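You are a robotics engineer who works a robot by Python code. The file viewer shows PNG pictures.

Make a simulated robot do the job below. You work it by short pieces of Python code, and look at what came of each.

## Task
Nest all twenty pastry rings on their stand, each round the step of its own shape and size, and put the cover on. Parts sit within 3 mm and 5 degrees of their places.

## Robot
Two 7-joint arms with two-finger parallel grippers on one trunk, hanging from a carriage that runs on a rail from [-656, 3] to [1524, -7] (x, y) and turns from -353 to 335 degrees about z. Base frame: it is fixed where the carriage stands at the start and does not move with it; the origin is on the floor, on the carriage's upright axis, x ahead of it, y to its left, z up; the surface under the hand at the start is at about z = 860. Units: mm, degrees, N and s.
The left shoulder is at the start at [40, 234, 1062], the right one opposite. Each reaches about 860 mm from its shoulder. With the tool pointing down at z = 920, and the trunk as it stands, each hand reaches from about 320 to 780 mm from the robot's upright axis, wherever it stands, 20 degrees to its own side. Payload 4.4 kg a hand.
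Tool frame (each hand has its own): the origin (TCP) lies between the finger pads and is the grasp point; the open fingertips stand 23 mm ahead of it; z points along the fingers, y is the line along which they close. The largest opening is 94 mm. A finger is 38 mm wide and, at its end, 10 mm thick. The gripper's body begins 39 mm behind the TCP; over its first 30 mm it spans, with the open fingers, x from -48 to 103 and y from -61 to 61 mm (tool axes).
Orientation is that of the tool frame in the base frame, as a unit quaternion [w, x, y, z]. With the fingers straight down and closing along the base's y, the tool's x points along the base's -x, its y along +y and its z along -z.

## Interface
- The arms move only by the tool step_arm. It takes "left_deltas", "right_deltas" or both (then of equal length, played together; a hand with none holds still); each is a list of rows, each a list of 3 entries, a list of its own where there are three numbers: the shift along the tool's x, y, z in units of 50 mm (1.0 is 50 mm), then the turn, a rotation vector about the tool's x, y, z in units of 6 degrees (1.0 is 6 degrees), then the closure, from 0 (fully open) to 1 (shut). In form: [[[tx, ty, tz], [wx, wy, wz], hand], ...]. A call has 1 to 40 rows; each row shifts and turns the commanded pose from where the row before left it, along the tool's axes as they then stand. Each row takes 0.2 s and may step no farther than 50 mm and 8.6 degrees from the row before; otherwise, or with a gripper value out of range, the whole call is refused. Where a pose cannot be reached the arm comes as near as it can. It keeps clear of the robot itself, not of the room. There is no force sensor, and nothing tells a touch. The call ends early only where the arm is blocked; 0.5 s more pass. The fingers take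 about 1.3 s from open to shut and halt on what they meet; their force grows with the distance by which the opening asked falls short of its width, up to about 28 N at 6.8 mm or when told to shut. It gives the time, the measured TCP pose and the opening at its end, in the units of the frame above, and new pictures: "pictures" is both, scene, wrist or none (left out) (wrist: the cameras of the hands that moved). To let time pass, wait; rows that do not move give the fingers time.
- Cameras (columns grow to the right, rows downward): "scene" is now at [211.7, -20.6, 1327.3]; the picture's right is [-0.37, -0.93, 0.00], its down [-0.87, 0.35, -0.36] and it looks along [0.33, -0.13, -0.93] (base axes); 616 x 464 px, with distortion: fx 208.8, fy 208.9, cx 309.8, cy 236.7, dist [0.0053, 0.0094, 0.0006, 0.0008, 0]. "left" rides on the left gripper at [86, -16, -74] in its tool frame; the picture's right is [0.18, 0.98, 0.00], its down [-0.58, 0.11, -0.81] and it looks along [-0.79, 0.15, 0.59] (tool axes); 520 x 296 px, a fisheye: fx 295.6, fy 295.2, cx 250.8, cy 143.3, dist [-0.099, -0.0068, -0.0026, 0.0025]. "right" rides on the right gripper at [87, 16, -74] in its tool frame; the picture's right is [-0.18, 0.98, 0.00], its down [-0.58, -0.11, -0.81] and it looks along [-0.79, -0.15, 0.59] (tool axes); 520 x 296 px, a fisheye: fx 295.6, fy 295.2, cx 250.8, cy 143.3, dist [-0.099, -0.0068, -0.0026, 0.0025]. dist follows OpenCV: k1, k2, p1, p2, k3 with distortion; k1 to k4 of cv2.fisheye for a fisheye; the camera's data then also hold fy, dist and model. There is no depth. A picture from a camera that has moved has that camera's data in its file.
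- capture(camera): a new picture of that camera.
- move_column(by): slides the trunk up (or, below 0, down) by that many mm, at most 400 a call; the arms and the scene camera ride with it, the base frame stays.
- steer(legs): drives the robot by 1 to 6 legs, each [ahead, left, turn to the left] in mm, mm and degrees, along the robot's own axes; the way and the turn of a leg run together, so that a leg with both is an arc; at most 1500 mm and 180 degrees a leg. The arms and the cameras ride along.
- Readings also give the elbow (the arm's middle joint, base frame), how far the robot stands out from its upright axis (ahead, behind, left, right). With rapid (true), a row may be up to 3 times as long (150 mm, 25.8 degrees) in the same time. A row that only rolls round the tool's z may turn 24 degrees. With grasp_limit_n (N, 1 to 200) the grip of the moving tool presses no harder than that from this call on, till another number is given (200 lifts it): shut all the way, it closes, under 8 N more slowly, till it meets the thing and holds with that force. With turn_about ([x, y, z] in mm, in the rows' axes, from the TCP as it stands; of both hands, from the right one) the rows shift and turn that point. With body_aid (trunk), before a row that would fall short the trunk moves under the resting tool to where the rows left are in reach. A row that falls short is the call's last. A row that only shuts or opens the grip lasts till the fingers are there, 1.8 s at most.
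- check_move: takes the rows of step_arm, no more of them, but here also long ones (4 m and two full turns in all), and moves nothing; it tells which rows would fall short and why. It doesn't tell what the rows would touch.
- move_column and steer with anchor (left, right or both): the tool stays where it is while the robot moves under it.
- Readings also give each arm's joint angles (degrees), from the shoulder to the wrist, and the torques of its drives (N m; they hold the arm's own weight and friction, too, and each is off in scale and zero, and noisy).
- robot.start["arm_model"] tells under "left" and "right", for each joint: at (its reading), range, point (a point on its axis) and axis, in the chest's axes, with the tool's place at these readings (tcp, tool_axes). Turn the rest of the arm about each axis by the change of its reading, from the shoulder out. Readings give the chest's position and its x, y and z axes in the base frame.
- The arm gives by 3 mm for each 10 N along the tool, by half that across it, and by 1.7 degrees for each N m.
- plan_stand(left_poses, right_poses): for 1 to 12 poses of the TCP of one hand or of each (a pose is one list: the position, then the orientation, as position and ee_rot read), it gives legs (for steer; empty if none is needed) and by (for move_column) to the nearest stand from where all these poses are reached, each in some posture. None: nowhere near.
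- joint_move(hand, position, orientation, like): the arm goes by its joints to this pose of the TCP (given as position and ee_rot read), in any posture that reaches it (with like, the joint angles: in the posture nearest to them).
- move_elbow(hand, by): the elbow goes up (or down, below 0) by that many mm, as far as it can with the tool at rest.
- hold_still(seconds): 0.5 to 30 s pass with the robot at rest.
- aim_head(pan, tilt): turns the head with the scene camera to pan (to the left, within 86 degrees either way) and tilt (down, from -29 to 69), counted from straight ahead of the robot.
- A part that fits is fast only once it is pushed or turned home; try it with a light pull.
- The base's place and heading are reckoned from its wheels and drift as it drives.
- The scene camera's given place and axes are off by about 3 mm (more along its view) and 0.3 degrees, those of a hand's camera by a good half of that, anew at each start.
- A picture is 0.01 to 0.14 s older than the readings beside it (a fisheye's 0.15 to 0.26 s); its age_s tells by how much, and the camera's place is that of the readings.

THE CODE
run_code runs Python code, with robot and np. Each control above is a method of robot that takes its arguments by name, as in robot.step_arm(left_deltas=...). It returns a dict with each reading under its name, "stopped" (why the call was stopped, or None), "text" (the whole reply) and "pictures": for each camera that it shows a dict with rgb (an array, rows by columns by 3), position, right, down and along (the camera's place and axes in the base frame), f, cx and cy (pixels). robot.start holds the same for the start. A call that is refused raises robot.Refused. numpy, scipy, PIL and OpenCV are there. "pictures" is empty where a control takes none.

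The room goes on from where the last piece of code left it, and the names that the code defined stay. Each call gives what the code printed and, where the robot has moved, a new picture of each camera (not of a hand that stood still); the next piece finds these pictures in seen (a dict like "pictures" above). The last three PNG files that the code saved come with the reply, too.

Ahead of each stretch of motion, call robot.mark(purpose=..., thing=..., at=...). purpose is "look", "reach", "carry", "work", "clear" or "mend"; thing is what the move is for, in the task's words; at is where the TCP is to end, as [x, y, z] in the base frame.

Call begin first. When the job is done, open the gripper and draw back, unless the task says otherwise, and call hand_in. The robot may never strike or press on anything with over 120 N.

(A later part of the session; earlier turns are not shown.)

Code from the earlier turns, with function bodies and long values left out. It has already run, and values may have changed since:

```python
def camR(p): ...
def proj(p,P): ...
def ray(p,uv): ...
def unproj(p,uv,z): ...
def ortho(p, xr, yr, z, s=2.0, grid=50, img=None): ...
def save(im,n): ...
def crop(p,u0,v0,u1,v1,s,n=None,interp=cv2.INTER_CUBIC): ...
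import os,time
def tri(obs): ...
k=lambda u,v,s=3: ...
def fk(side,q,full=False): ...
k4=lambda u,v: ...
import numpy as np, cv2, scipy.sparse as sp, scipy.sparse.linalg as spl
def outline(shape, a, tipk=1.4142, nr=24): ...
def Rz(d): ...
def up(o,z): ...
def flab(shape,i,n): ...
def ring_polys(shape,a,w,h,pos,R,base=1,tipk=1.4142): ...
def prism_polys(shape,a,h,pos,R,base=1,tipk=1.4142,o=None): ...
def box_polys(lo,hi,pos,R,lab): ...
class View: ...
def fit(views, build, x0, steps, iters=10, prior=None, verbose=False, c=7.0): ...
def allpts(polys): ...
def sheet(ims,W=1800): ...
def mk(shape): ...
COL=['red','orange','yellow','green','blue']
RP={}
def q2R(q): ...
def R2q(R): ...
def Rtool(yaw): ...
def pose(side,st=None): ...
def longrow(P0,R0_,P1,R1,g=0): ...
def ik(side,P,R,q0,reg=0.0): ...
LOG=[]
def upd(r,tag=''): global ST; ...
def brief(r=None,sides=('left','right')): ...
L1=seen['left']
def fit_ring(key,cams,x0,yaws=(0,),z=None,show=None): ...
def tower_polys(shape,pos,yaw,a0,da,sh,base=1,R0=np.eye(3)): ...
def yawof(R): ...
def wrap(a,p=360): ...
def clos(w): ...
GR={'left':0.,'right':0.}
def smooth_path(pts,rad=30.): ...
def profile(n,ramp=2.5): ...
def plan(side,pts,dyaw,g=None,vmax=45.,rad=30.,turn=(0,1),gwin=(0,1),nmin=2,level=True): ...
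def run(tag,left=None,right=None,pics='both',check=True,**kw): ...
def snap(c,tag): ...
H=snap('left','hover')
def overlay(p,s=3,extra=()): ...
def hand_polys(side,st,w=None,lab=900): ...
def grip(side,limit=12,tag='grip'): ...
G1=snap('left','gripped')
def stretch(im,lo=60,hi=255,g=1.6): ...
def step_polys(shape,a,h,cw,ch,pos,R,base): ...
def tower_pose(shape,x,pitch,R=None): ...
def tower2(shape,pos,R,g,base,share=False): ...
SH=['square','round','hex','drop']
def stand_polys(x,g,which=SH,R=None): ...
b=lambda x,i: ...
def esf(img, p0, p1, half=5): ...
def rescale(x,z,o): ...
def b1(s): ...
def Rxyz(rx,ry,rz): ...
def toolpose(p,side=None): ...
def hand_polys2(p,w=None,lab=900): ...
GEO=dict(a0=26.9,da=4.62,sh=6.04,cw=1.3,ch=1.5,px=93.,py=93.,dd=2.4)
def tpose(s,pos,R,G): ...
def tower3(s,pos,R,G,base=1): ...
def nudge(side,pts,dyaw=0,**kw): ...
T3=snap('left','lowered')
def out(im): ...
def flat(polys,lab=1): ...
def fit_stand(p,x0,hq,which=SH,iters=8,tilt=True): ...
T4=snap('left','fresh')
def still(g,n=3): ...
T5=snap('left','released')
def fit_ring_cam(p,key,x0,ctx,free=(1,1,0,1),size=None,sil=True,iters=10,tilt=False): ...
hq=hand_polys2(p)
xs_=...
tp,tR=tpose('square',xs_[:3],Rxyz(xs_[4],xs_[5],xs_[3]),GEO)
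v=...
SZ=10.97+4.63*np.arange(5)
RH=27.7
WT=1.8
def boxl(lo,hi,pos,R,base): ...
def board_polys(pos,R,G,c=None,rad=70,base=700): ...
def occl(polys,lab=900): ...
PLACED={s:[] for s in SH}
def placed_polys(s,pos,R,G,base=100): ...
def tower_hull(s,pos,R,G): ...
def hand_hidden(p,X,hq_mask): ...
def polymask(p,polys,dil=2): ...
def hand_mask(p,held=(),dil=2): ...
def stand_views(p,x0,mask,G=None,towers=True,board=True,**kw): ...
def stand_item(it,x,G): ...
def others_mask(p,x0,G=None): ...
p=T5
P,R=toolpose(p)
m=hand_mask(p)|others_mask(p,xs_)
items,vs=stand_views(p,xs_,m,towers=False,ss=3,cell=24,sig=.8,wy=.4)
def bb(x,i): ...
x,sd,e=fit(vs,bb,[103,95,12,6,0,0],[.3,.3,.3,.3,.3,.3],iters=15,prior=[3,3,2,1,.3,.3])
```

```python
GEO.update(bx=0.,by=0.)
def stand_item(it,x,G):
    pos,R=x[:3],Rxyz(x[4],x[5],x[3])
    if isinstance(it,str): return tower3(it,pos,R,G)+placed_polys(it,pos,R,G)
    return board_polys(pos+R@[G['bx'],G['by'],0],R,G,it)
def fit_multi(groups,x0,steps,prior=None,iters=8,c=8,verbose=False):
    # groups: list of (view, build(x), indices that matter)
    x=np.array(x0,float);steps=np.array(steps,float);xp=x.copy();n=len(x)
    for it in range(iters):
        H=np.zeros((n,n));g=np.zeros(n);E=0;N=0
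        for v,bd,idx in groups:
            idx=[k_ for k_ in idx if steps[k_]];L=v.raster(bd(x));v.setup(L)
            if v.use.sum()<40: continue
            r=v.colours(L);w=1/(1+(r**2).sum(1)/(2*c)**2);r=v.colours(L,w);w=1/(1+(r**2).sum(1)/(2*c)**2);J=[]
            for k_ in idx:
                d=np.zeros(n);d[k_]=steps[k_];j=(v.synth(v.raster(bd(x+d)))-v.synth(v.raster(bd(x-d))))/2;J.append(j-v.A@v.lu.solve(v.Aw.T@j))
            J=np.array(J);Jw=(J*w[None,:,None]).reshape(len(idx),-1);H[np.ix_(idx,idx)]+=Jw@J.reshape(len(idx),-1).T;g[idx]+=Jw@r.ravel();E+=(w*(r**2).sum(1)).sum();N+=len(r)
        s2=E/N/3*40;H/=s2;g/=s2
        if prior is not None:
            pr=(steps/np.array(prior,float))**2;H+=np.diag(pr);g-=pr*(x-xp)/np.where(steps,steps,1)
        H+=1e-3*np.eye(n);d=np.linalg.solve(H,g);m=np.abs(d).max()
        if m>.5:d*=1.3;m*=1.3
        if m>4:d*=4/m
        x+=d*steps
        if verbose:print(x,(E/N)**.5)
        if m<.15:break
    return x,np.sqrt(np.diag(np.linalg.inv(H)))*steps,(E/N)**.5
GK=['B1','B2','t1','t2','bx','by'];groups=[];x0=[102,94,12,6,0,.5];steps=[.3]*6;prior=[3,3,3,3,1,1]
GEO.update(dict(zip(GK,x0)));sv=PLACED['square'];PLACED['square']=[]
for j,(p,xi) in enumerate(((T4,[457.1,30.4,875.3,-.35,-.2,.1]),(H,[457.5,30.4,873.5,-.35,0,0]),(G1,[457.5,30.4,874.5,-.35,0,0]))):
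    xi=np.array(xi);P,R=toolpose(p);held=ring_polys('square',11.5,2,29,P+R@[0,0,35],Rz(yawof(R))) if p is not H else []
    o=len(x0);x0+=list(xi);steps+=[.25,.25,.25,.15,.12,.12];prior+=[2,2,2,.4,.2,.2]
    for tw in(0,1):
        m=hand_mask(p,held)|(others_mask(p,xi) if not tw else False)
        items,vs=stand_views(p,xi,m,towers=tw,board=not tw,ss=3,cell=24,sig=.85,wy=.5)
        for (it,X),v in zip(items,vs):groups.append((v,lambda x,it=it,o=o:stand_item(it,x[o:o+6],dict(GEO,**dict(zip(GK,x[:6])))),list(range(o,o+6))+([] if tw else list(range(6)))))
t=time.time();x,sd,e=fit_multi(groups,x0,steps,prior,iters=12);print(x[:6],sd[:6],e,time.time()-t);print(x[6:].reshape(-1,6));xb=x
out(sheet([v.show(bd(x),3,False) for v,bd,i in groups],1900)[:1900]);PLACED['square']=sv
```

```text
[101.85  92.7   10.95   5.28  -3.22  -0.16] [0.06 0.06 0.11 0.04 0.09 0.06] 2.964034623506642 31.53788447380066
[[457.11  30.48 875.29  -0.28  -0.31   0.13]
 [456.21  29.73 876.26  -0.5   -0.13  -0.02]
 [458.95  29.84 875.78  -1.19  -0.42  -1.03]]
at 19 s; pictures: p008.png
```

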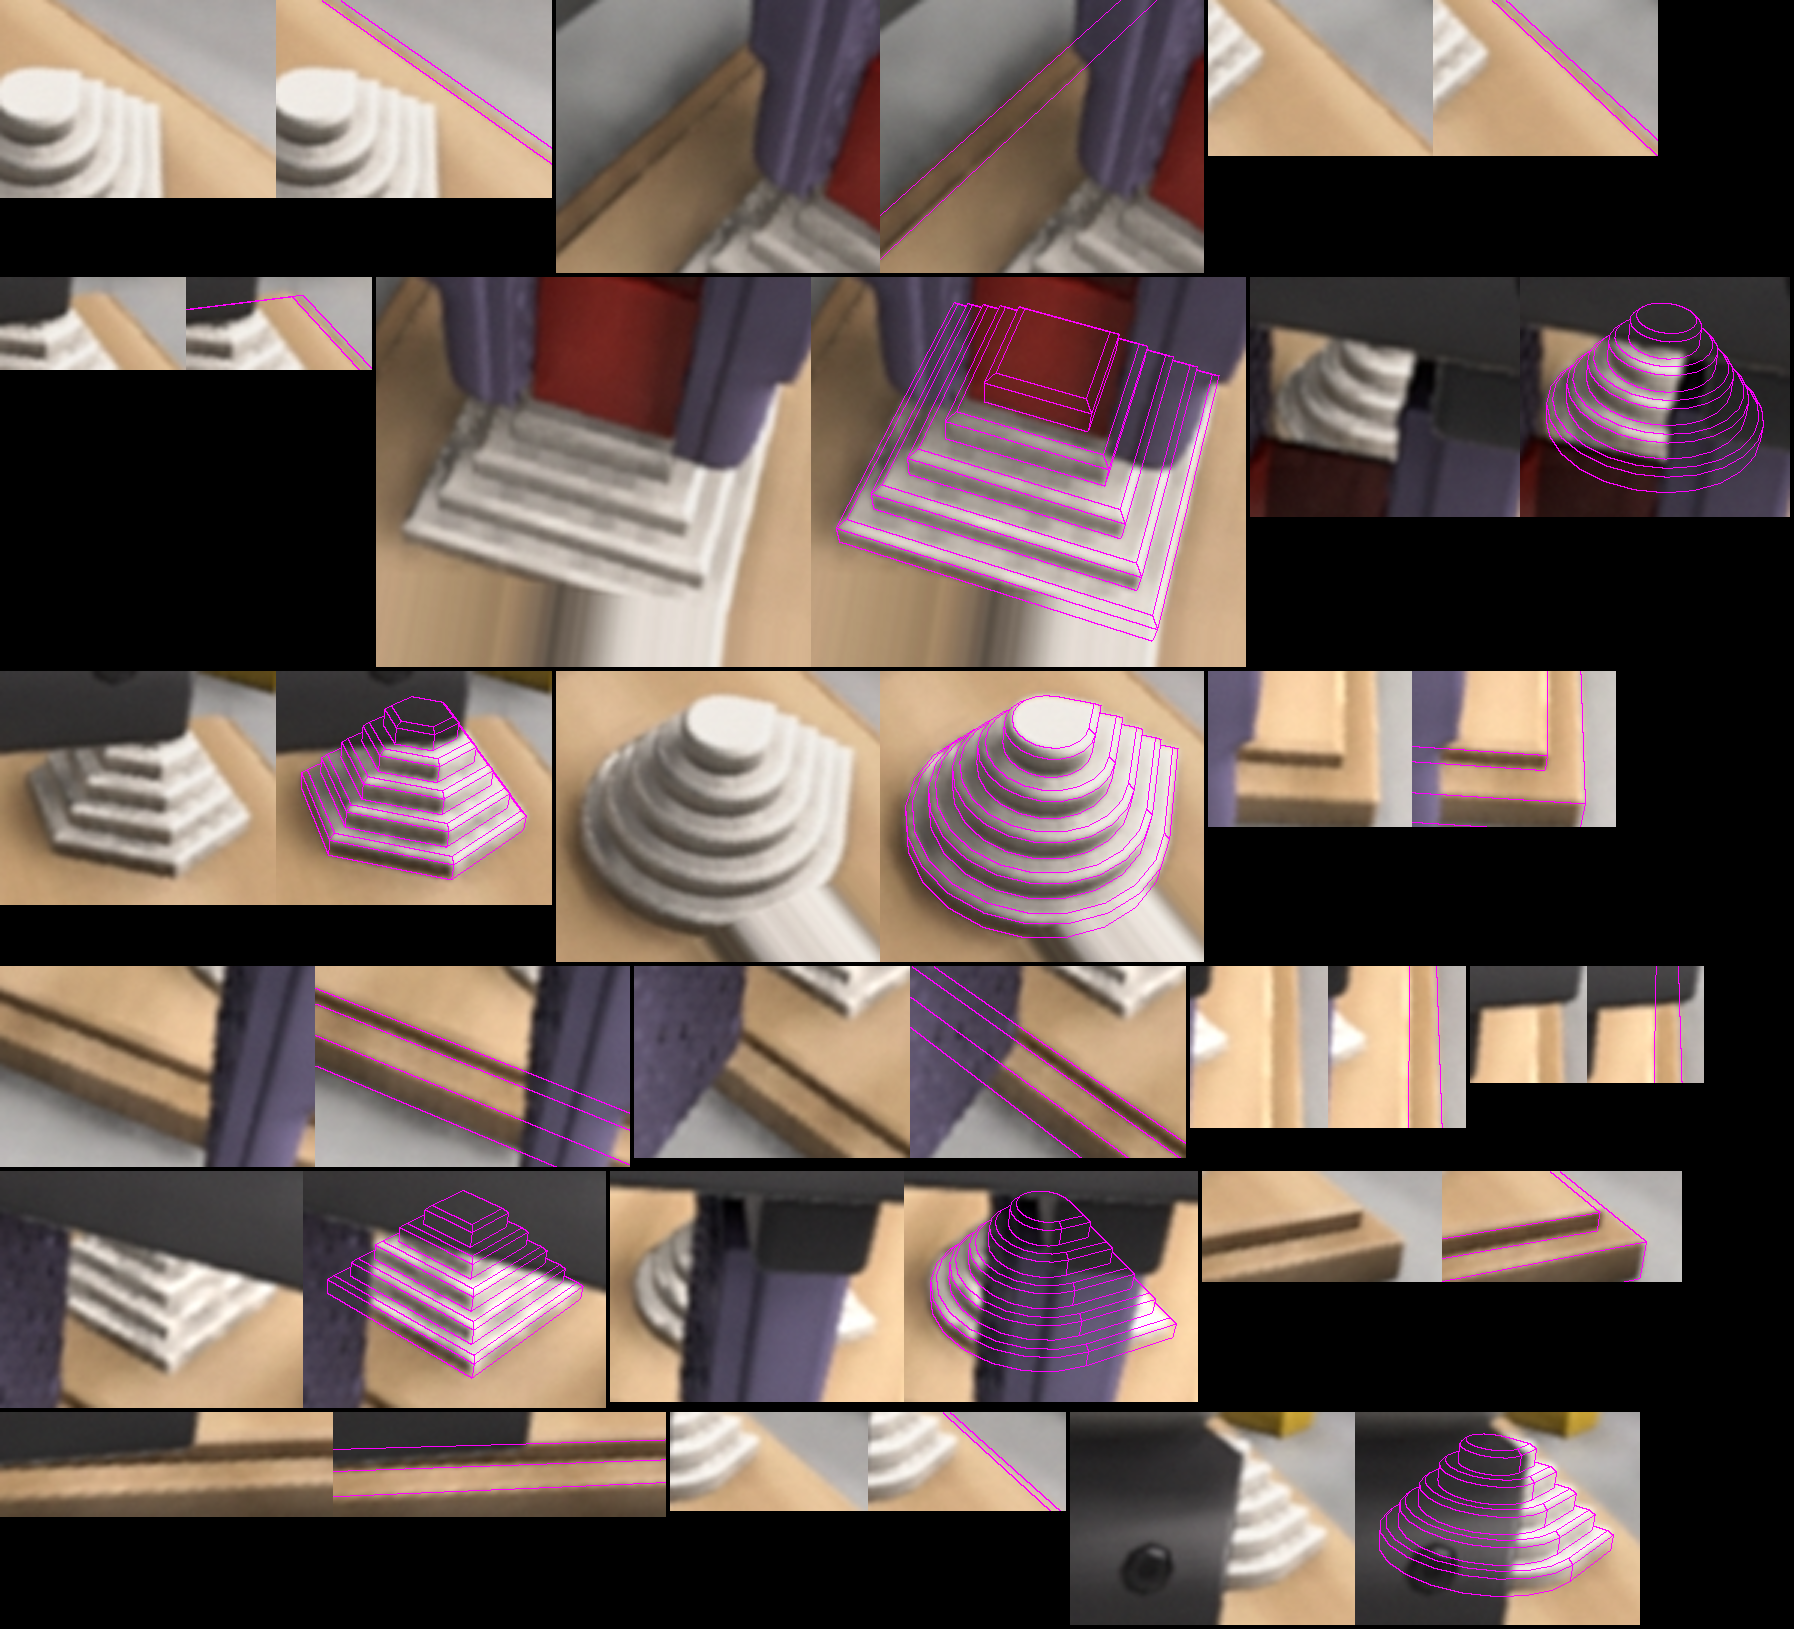

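```python
def board_polys(pos,R,G,c=None,rad=70,base=700):
    P=[]
    for w,z0,z1,bs in((G['lw'],-G['t1']-G['t2'],-G['t2'],base),(0,-G['t2'],0,base+8)):
        lo=np.array([-G['xm']-w,-G['ym']-w,z0]);hi=np.array([G['xp']+w,G['yp']+w,z1])
        if c is not None: lo[:2]=np.maximum(lo[:2],c-rad);hi[:2]=np.minimum(hi[:2],c+rad)
        P+=boxl(lo,hi,np.array(pos),R,bs)
    return P
def stand_item(it,x,G):
    pos,R=x[:3],Rxyz(x[4],x[5],x[3])
    if isinstance(it,str): return tower3(it,pos,R,G)+placed_polys(it,pos,R,G)
    return board_polys(pos,R,G,it)
def stand_views(p,x0,mask,G=None,towers=True,board=True,**kw):
    G=G or GEO;pos,R=x0[:3],Rxyz(x0[4],x0[5],x0[3]);items=[]
    if towers:
        for s in SH:
            X=allpts(tower3(s,pos,R,G)+placed_polys(s,pos,R,G));vis=~hand_hidden(p,X,mask)
            if vis.mean()>.06:items.append((s,X))
    if board:
        sp_={-1:(-110,-80),-.33:(-80,0),.33:(0,80),1:(80,110)}
        for sx,sy in[(a,b_) for a in sp_ for b_ in sp_ if max(abs(a),abs(b_))==1]:
            c=np.array([np.mean(sp_[sx]),np.mean(sp_[sy])])
            X=np.array([[a,b_,z] for a in np.linspace(*sp_[sx],5) for b_ in np.linspace(*sp_[sy],5) for z in(-2,-14)])@R.T+pos;vis=~hand_hidden(p,X,mask)
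            if vis.mean()>.2:items.append((c,X[vis]))
    return items,[View(p,X,proj,maskimg=mask,**dict(kw,margin=kw.get('margin',8) if isinstance(it,str) else 4)) for it,X in items]
GK=['xm','xp','ym','yp','lw','t1','t2'];groups=[];x0=[95,92,93,93,8.5,11,5.5];steps=[.3]*7;prior=[3]*7
GEO.update(dict(zip(GK,x0)));sv=PLACED['square'];PLACED['square']=[];N=7
for j,(p,xi) in enumerate(((T4,[457.1,30.4,875.3,-.35,-.2,.1]),(H,[456.5,30,875.5,-.35,0,0]),(G1,[457,30.4,875.3,-.35,0,0]),(dict(L1,cam='left',st=LOG[0][1]),[457,30.4,875.3,-.35,0,0]))):
    xi=np.array(xi);P,R=toolpose(p);held=ring_polys('square',11.5,2,29,P+R@[0,0,35],Rz(yawof(R))) if j in(0,2) else []
    if j==3:
        q=proj(p,np.array([[503,77,905.]]));print(q,unproj(p,(90+835/9-.5,590/9-.5),905));xi[:2]+=unproj(p,(90+835/9-.5,590/9-.5),905)[:2]-[503.8,76.5]
    o=len(x0);x0+=list(xi);steps+=[.25,.25,.25,.15,.12,.12];prior+=[2,2,2,.4,.2,.2]
    for tw in(0,1):
        m=hand_mask(p,held)|(others_mask(p,xi) if not tw else False)
        items,vs=stand_views(p,xi,m,towers=tw,board=not tw,ss=3,cell=24,sig=.85,wy=.5)
        for (it,X),v in zip(items,vs):groups.append((v,lambda x,it=it,o=o:stand_item(it,x[o:o+6],dict(GEO,**dict(zip(GK,x[:N])))),list(range(o,o+6))+([] if tw else list(range(N)))))
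t=time.time();x,sd,e=fit_multi(groups,x0,steps,prior,iters=14);print(x[:N],sd[:N],e,time.time()-t);print(x[N:].reshape(-1,6));xb=x
out(sheet([v.show(bd(x),3,False) for v,bd,i in groups if len(i)>6],1900)[:1900]);PLACED['square']=sv
```

```text
[[183.98  63.77]] [505.83  74.45 905.  ]
[95.92 90.94 92.94 92.59  9.1  11.29  5.18] [0.06 0.42 0.08 0.07 0.03 0.07 0.03] 2.959884276340276 52.823551416397095
[[457.11  30.48 875.29  -0.28  -0.32   0.13]
 [455.65  29.95 877.49  -0.4   -0.12  -0.46]
 [455.55  32.29 878.24  -0.55  -0.18  -1.41]
 [460.33  29.35 876.48  -0.44   0.23   0.04]]
at 19 s; pictures: p009.png
```

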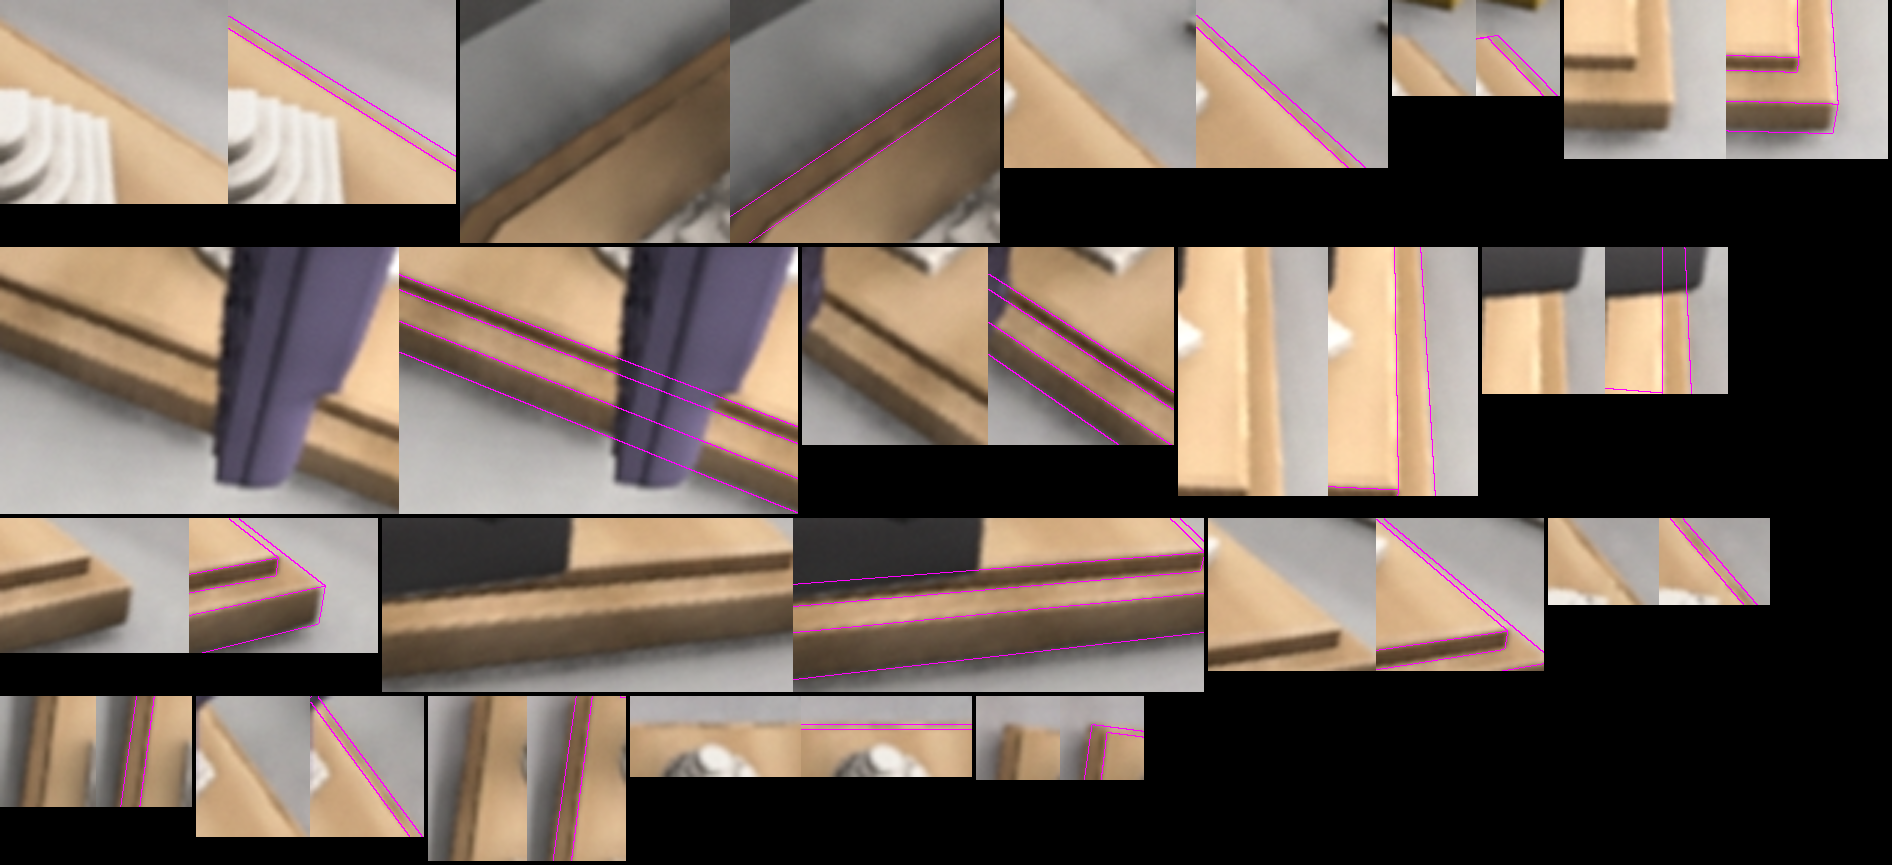

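```python
def rect(lo,hi): return np.array([[hi[0],hi[1]],[lo[0],hi[1]],[lo[0],lo[1]],[hi[0],lo[1]]],float)
def board_polys(pos,R,G,c=None,rad=70,base=700):
    T=lambda X:X@R.T+pos
    def rc(w,z):
        lo=np.array([-G['xm']-w,-G['ym']-w]);hi=np.array([G['xp']+w,G['yp']+w])
        if c is not None: lo=np.maximum(lo,c-rad-w);hi=np.minimum(hi,c+rad+w)
        return T(up(rect(lo,hi),z))
    a0,a1,b0,b1,b2=rc(G['lw'],-G['t1']-G['t2']),rc(G['lw'],-G['t2']),rc(0,-G['t2']),rc(0,-G['bh']),rc(-G['bw'],0)
    P=[(a1,base),(b2,base+1)]
    for k_ in range(4):
        j=(k_+1)%4
        for n,(u,v) in enumerate(((a0,a1),(b0,b1),(b1,b2))):P.append((np.array([u[k_],u[j],v[j],v[k_]]),base+2+4*n+k_))
    return P
GK=['xm','xp','ym','yp','lw','t1','t2','bw','bh'];groups=[];x0=[95,95,95,95,8,12,7.5,2,2];steps=[.3]*9;prior=[3]*9
GEO.update(dict(zip(GK,x0)));sv=PLACED['square'];PLACED['square']=[];N=9
for j,(p,xi) in enumerate(((T4,[457.1,30.4,875.3,-.35,-.2,.1]),(H,[456.5,30,875.,-.35,0,0]),(G1,[456.5,30.4,875.3,-.35,0,0]),(dict(L1,cam='left',st=LOG[0][1]),[460.3,29.4,876,-.35,0,0]))):
    xi=np.array(xi);P,R=toolpose(p);held=ring_polys('square',11.5,2,29,P+R@[0,0,35],Rz(yawof(R))) if j in(0,2) else []
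    o=len(x0);x0+=list(xi);steps+=[.25,.25,.25,.15,.12,.12];prior+=[1,1,.5,.3,.08,.08]
    for tw in(0,1):
        m=hand_mask(p,held)|(others_mask(p,xi) if not tw else False)
        items,vs=stand_views(p,xi,m,towers=tw,board=not tw,ss=3,cell=24,sig=.85,wy=.5)
        for (it,X),v in zip(items,vs):groups.append((v,lambda x,it=it,o=o:stand_item(it,x[o:o+6],dict(GEO,**dict(zip(GK,x[:N])))),list(range(o,o+6))+([] if tw else list(range(N)))))
t=time.time();x,sd,e=fit_multi(groups,x0,steps,prior,iters=14);print(x[:N],sd[:N],e,time.time()-t);print(x[N:].reshape(-1,6));xb=x
out(sheet([v.show(bd(x),3,False) for v,bd,i in groups if len(i)>6],1900)[:1900]);PLACED['square']=sv
```

```text
[93.8  93.12 93.76 93.45  9.52 11.48  7.95  0.76  2.87] [0.08 0.46 0.07 0.1  0.04 0.07 0.07 0.09 0.07] 2.888084735761503 57.252641439437866
[[457.1   30.46 875.3   -0.3   -0.35   0.12]
 [456.82  30.72 876.    -0.31  -0.03  -0.11]
 [457.    31.08 876.63   0.02   0.03  -0.18]
 [460.05  29.44 876.76  -0.45   0.01   0.02]]
at 19 s; pictures: p010.png
```

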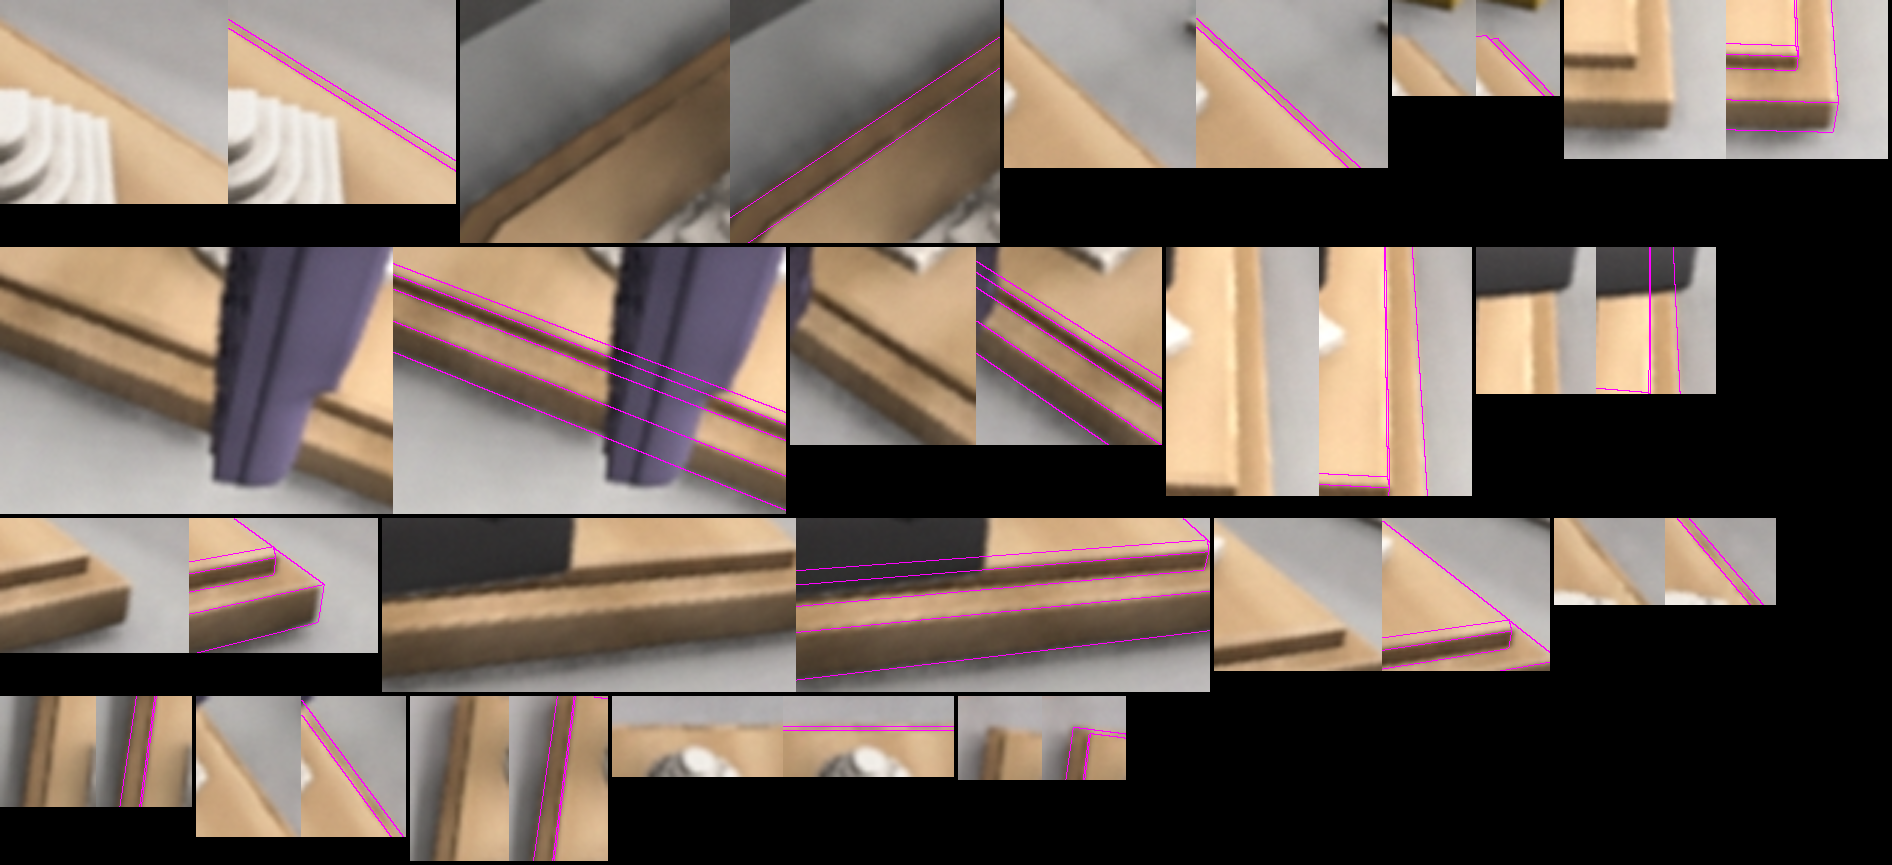

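```python
GEO.update(xm=93.7,xp=93.7,ym=93.7,yp=93.7,lw=9.5,t1=11.5,t2=7.95,bw=1.0,bh=2.9)
XS=np.array([457.,30.6,875.7,-.3,-.1,0.]);ZT=856.;GZ=32.5
SYM={'square':90,'hex':60,'drop':360,'round':360}
def name(key): return '%s %s ring'%(COL[key[1]],{'hex':'hexagon'}.get(key[0],key[0]))
def flat(polys):
    return [(q,l if l>=800 else (1 if l<100 or l>=700 else 2+(l-100)//14)) for q,l in polys]
def measure_stand(p,held=(),x0=None,coarse=True,prior=(1.5,1.5,.6,.3,.15,.15),show=None):
    x0=XS.copy() if x0 is None else np.array(x0,float);x=x0.copy();hm=hand_mask(p,held)
    for stage in((0,1) if coarse else (1,)):
        groups=[];om=others_mask(p,x)
        for tw in(1,0):
            kw=dict(ss=3,cell=24,sig=.85,wy=.5) if stage else dict(ss=2,cell=60,sig=1.3,wy=.12,margin=9)
            items,vs=stand_views(p,x,hm if tw else hm|om,towers=tw,board=not tw,**kw)
            for (it,X),v in zip(items,vs):
                ctx=[]
                if tw:
                    pos,R=x[:3],Rxyz(x[4],x[5],x[3]);ctx=sum([tower_hull(s,pos,R,GEO) for s in SH if s!=it],[])
                f=(lambda P:P) if stage else flat
                groups.append((v,lambda x,it=it,f=f,ctx=ctx:f(stand_item(it,x,GEO))+ctx,range(6)))
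        if stage:
            x,sd,e=fit_multi2(groups,x,[.2,.2,.2,.15,.12,.12],prior,x0,iters=7,c=9)
        else:
            x,sd,e=fit_multi2(groups,x,[.5,.5,.5,.3,0,0],np.array(prior)*[3,3,1,1,1,1],x0,iters=7,c=20);xc=x.copy()
    if show is not None: show+=[v.show(bd(x),4,False) for v,bd,i in groups if v.use.sum()>1200]
    print(' stand',x,'sd',sd[:4],'e %.2f'%e,'coarse',xc[:4] if coarse else '');return x
import inspect
def fit_multi2(groups,x0,steps,prior,xp,iters=8,c=8):
    x=np.array(x0,float);steps=np.array(steps,float);n=len(x)
    for it in range(iters):
        H=np.zeros((n,n));g=np.zeros(n);E=0;N=0
        for v,bd,idx in groups:
            idx=[k_ for k_ in idx if steps[k_]];L=v.raster(bd(x));v.setup(L)
            if v.use.sum()<40: continue
            r=v.colours(L);w=1/(1+(r**2).sum(1)/(2*c)**2);r=v.colours(L,w);w=1/(1+(r**2).sum(1)/(2*c)**2);J=[]
            for k_ in idx:
                d=np.zeros(n);d[k_]=steps[k_];j=(v.synth(v.raster(bd(x+d)))-v.synth(v.raster(bd(x-d))))/2;J.append(j-v.A@v.lu.solve(v.Aw.T@j))
            J=np.array(J);Jw=(J*w[None,:,None]).reshape(len(idx),-1);H[np.ix_(idx,idx)]+=Jw@J.reshape(len(idx),-1).T;g[idx]+=Jw@r.ravel();E+=(w*(r**2).sum(1)).sum();N+=len(r)
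        s2=E/N/3*40;H/=s2;g/=s2
        pr=(steps/np.array(prior,float))**2;H+=np.diag(pr);g-=pr*(x-xp)/np.where(steps,steps,1)
        H+=1e-3*np.eye(n);d=np.linalg.solve(H,g);m=np.abs(d).max()
        if m>.5:d*=1.3;m*=1.3
        if m>4:d*=4/m
        x+=d*steps
        if m<.15:break
    return x,np.sqrt(np.diag(np.linalg.inv(H)))*steps,(E/N)**.5
def hover_pt(key,psi,z=None):
    x=RP[key];off=max(0,SZ[key[1]]-12);return np.r_[x[:2]-off*Rz(psi)[:2,0],z or ZT+GZ+44]
def rows_hover(side,key,psi,zsafe=962,via=(),opening=None):
    P,R=pose(side);T=hover_pt(key,psi);pts=[]
    if P[2]<zsafe-3:pts.append([P[0],P[1],zsafe])
    pts+=list(via);pts+=[[T[0],T[1],max(zsafe,T[2]+10)],T]
    g=clos(opening or min(94,2*SZ[key[1]]+26));path,s=smooth_path([P]+pts,25);u0=min(.5,max(0,zsafe-P[2])/s[-1])
    return plan2(side,pts,psi-YAW[side],g,clear=max(0,zsafe-P[2])*.85)+still(g)
def plan2(side,pts,dyaw,g=None,clear=0.,endclear=0.,vmax=46.,wmax=8.3,rad=25.,P0=None):
    """path with the turn (and the change of grip) kept out of the first `clear` and last `endclear` mm"""
    Pr,R0_=pose(side);P0=Pr if P0 is None else P0;path,s=smooth_path([P0]+list(pts),rad);y0=yawof(R0_);g0=GR[side];g=g0 if g is None else g
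    S=np.linspace(0,s[-1],400);f=np.clip((S-clear)/max(s[-1]-clear-endclear,1e-6),0,1);f=.6*f+.4*f*f*(3-2*f);Y=dyaw*f
    ds=S[1];v=np.minimum(vmax,wmax/np.maximum(np.abs(np.gradient(Y,ds)),1e-6));acc=16.
    v=np.minimum(v,np.sqrt(2*acc*(np.minimum(S,S[-1]-S)+1.0)))
    if clear>0: v=np.minimum(v,np.where(S<clear,24,99))
    tt=np.r_[0,np.cumsum(ds/((v[1:]+v[:-1])/2))];n=int(np.ceil(tt[-1]));Si=np.interp(np.arange(1,n+1)*tt[-1]/n,tt,S)
    P=np.stack([np.interp(Si,s,path[:,k_]) for k_ in range(3)],1);Yi=np.interp(Si,S,Y);rows=[];Pp=P0;Rp=Rtool(y0)
    for i in range(n):
        Rn=Rtool(y0+Yi[i]);r=longrow(Pp,Rp,P[i],Rn,float(g if Si[i]>clear else g0));rows.append([[float(a) for a in r[0]],[float(a) for a in r[1]],r[2]]);Pp,Rp=P[i],Rn
    return rows
YAW={'left':-0.7,'right':0.}
def sync():
    for s in YAW: YAW[s]+=wrap(yawof(pose(s)[1])-YAW[s])
def go(tag,side,rows,dyaw=0,**kw):
    r=run(tag,**{side:rows},**kw);YAW[side]+=dyaw;sync();return r
def see_ring(side,key,show):
    p=snap(side,'hover '+name(key));x,e,v,bb=fit_ring_cam(p,key,np.r_[RP[key][:2],ZT,RP[key][3]],hand_polys2(p))
    print(' ring',x[:4],'was',RP[key],'e %.2f'%e);show.append(v.show(bb(x,0),5,False));return p,x
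def hover(side,key,psi,**kw):
    robot.mark(purpose='reach',thing=name(key),at=[float(RP[key][0]),float(RP[key][1]),ZT+GZ])
    rows=rows_hover(side,key,psi,**kw);print(len(rows),'rows');go('hover '+name(key),side,rows,psi-YAW[side]);brief(sides=[side])
    sh=[];p,x=see_ring(side,key,sh);out(sheet(sh,1900));return p,x
for psi in(47,):
    rows=rows_hover('left',('drop',0),psi);print(len(rows),robot.check_move(left_deltas=rows)['text'])
```

```text
14 every row is in reach
at 19 s; pictures: scene
```

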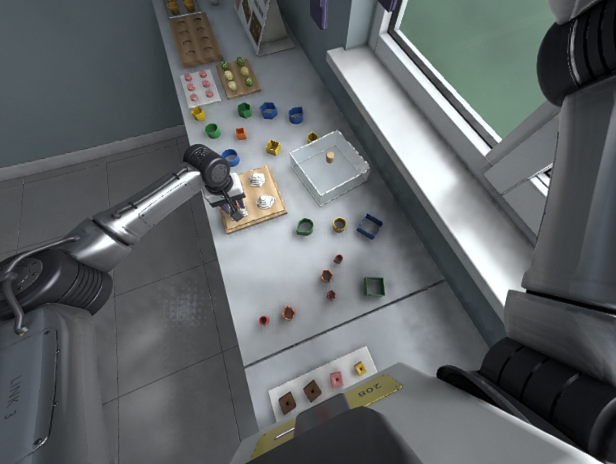

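```python
def chain(side,targets):
    P,R=pose(side);rows=[];y=YAW[side]
    for T,psi in targets:
        n=int(abs(psi-y)//100)+1;T=np.array(T,float)
        for i in range(n):
            Pn=P+(T-P)/(n-i);yn=y+(psi-y)/(n-i);rows.append(longrow(P,Rtool(y),Pn,Rtool(yn)));P,y=Pn,yn
    return robot.check_move(**{side+'_deltas':rows})['text'][:330]
def tower_xy(s,x=None):
    x=XS if x is None else x;return tpose(s,x[:3],Rxyz(x[4],x[5],x[3]),GEO)[0]
D=tower_xy('drop');print(D)
print(chain('left',[([411,77,970],0),([146,-159,970],47),([146,-159,888],47),([146,-159,970],47),([D[0],D[1],970],-125),([D[0],D[1],932],-125),([D[0],D[1],970],-125)]))
for key in RP: RP[key][1]-=2.5
Hh,xh=hover('left',('drop',0),47,zsafe=970)
```

```text
[410.34 -13.56 875.78]
every row is in reach
15 rows
t 22.1 base [-185.8, 3.9, -0.1] chest [-185.1, 3.4, 1215.4] out [623.0, 94.0, 300.0, 489.0]
left [142.5, -159.7, 930.8] yaw 46.5 tilt [-0.14  0.32] w 47.7 elbow [206.0, 157.8, 1110.2] q [73.7, -7.0, -95.5, 98.5, 73.6, -89.2, 153.1]
 ring [ 144.37 -160.1   856.     81.41] was [ 146.04 -159.37  855.     81.85] e 3.15
at 22 s; pictures: scene, left, p011.png
```

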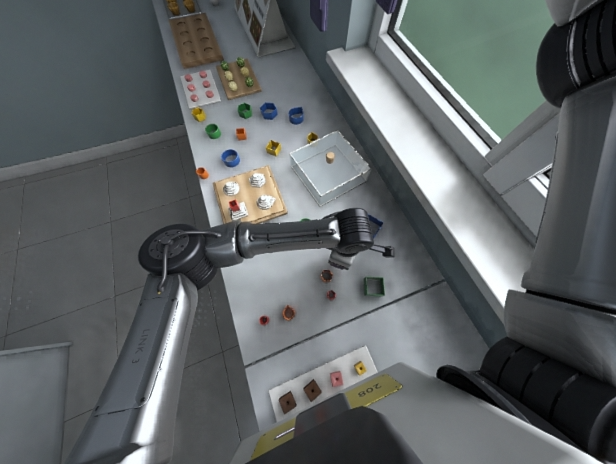

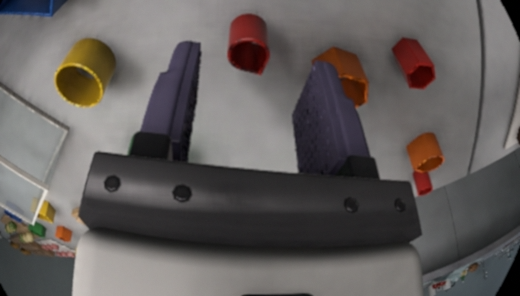

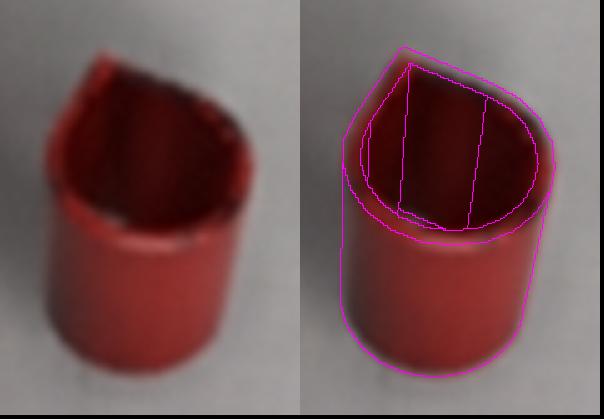

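```python
sh=[]
for key in(('drop',0),('round',2),('hex',0)):
    x,e,v,bb=fit_ring_cam(Hh,key,np.r_[RP[key][:2],ZT,RP[key][3]],hand_polys2(Hh),free=(1,1,0,1,0,0,1,1));print(key,x,e);sh.append(v.show(bb(x,0),7,False))
    x,e,v,bb=fit_ring_cam(Hh,key,np.r_[RP[key][:2],ZT,RP[key][3]],hand_polys2(Hh),free=(1,1,1,1));print(key,x,e)
out(sheet(sh,1900))
```

```text
('drop', 0) [ 144.54 -160.09  856.     82.34    0.      0.     10.8    26.57] 2.609486995719322
('drop', 0) [ 145.84 -158.18  851.88   82.93    0.      0.     10.97   27.7 ] 2.6096636295864486
('round', 2) [ 244.33 -208.02  856.      0.      0.      0.     19.87   26.91] 3.103618648621036
('round', 2) [ 248.59 -207.24  851.61    0.      0.      0.     20.23   27.7 ] 3.198058311081334
('hex', 0) [ 58.11 -97.04 856.    -0.63   0.     0.    10.66  26.97] 1.7546434406601559
('hex', 0) [ 57.14 -93.34 852.07  -0.19   0.     0.    10.97  27.7 ] 1.7820248068565954
at 22 s; pictures: p012.png
```

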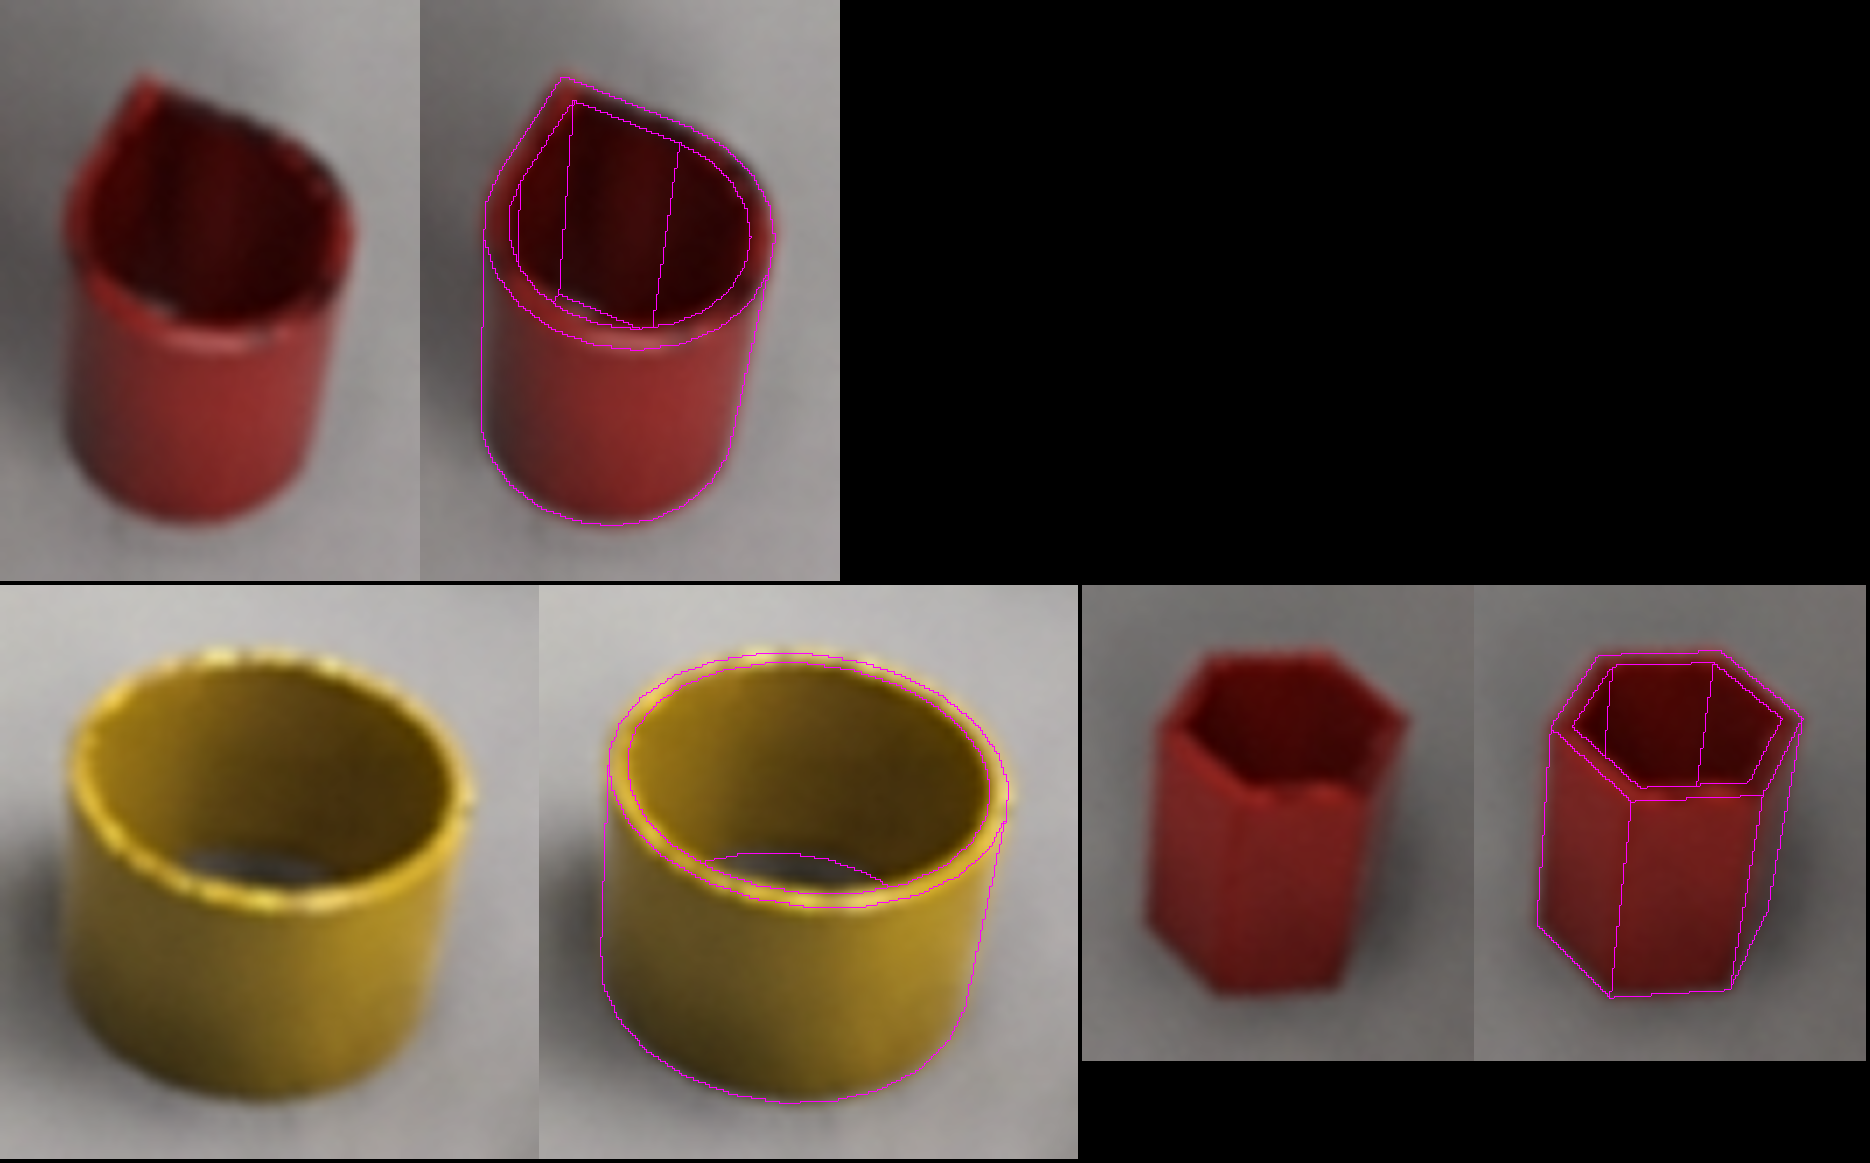

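```python
ZT=853.3
HELD={}
def best_pose(p):
    side=p['cam'];return (toolpose(p)[0]+np.array(p['st'][side+'_position']))/2
def pick(side,key,p,x,dpsi=0.,limit=12):
    P,R=toolpose(p);d=np.r_[x[:2]-P[:2],ZT+GZ-best_pose(p)[2]];Pr=pose(side)[0]
    lat=(d[:2]@R[:2,1])*R[:2,1];mid=np.r_[lat+(d[:2]-lat)*.6,d[2]*.4]
    rows=plan2(side,[Pr+mid,Pr+d],dpsi,endclear=-d[2]*.55,vmax=24,rad=10)
    go('down '+name(key),side,rows,dpsi);grip(side,limit,'grip '+name(key));brief(sides=[side]);return snap(side,'gripped '+name(key))
def held_fit(p,key,x0,free,show=None):
    hq=hand_polys2(p,w=p['st'][p['cam']+'_gripper_width']+1.0)
    x,e,v,bb=fit_ring_cam(p,key,x0,hq,free=free);P,R=toolpose(p);t=R.T@(x[:3]-P)
    print(' held',x[:6],'tool',t,'rel yaw %.2f'%wrap(x[3]-yawof(R),SYM[key[0]]),'e %.2f'%e)
    if show is not None:show.append(v.show(bb(x,0),5,False))
    return x,t,x[3]-yawof(R)
key=('drop',0);x,e,v,bb=fit_ring_cam(Hh,key,np.r_[RP[key][:2],ZT,RP[key][3]],hand_polys2(Hh));print(x);xh=x
Gp=pick('left',key,Hh,xh)
sh=[];P,R=toolpose(Gp)
for fr in((1,1,0,1),(1,1,1,1)):held_fit(Gp,key,np.r_[P[:2],ZT,xh[3]],fr,sh)
for k2 in(('round',2),('hex',0),('hex',1)):
    cams=[Hh,Gp];hqs=[hand_polys2(c) for c in cams];x0=np.r_[RP[k2][:2],ZT,RP[k2][3],SZ[k2[1]],RH,WT]
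    b=lambda x,i: mk(k2[0])(x,i)+hqs[i]
    vs=[View(c,allpts(b(x0,0)),proj,margin=14,ss=2,cell=40,sig=1.3,wy=.15) for c in cams];x,sd,e=fit(vs,lambda x,i:flat(b(x,i)),x0,[.4,.4,.4,0,0,0,0],c=20)
    vs=[View(c,allpts(b(x,0)),proj,margin=8,ss=3,sig=.85) for c in cams];x,sd,e=fit(vs,b,x,[.2,.2,.2,.7*(k2[0]!='round'),.1,.2,0]);print(k2,x,sd,e)
out(sheet(sh,1900))
```

```text
[ 145.28 -158.92  853.3    82.62    0.      0.     10.97   27.7 ]
t 25.8 base [-185.8, 3.9, -0.1] chest [-184.5, 3.5, 1211.0] out [623.0, 94.0, 299.0, 488.0]
left [148.8, -158.5, 888.9] yaw 47.3 tilt [-0.14  0.31] w 21.8 elbow [201.5, 161.9, 1088.0] q [70.9, -6.8, -99.2, 95.5, 70.6, -85.4, 151.8]
 held [ 146.84 -158.84  853.3    81.91    0.      0.  ] tool [ 0.05 -0.75 34.37] rel yaw 34.74 e 2.53
 held [ 146.62 -159.12  853.69   82.6     0.      0.  ] tool [ 0.41 -0.79 33.98] rel yaw 35.43 e 2.50
('round', 2) [ 246.26 -206.5   853.83    0.     19.92   27.68    1.8 ] [0.04 0.01 0.04 0.   0.01 0.03 0.  ] 3.50637604769238
('hex', 0) [ 58.01 -96.96 856.9   -0.54  10.58  26.83   1.8 ] [0.01 0.03 0.04 0.1  0.01 0.04 0.  ] 2.1744041389863207
('hex', 1) [ 110.88 -108.75  859.41   41.81   14.89   26.11    1.8 ] [0.02 0.06 0.06 0.09 0.02 0.04 0.  ] 2.292068448983385
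at 26 s; pictures: scene, left, p013.png
```

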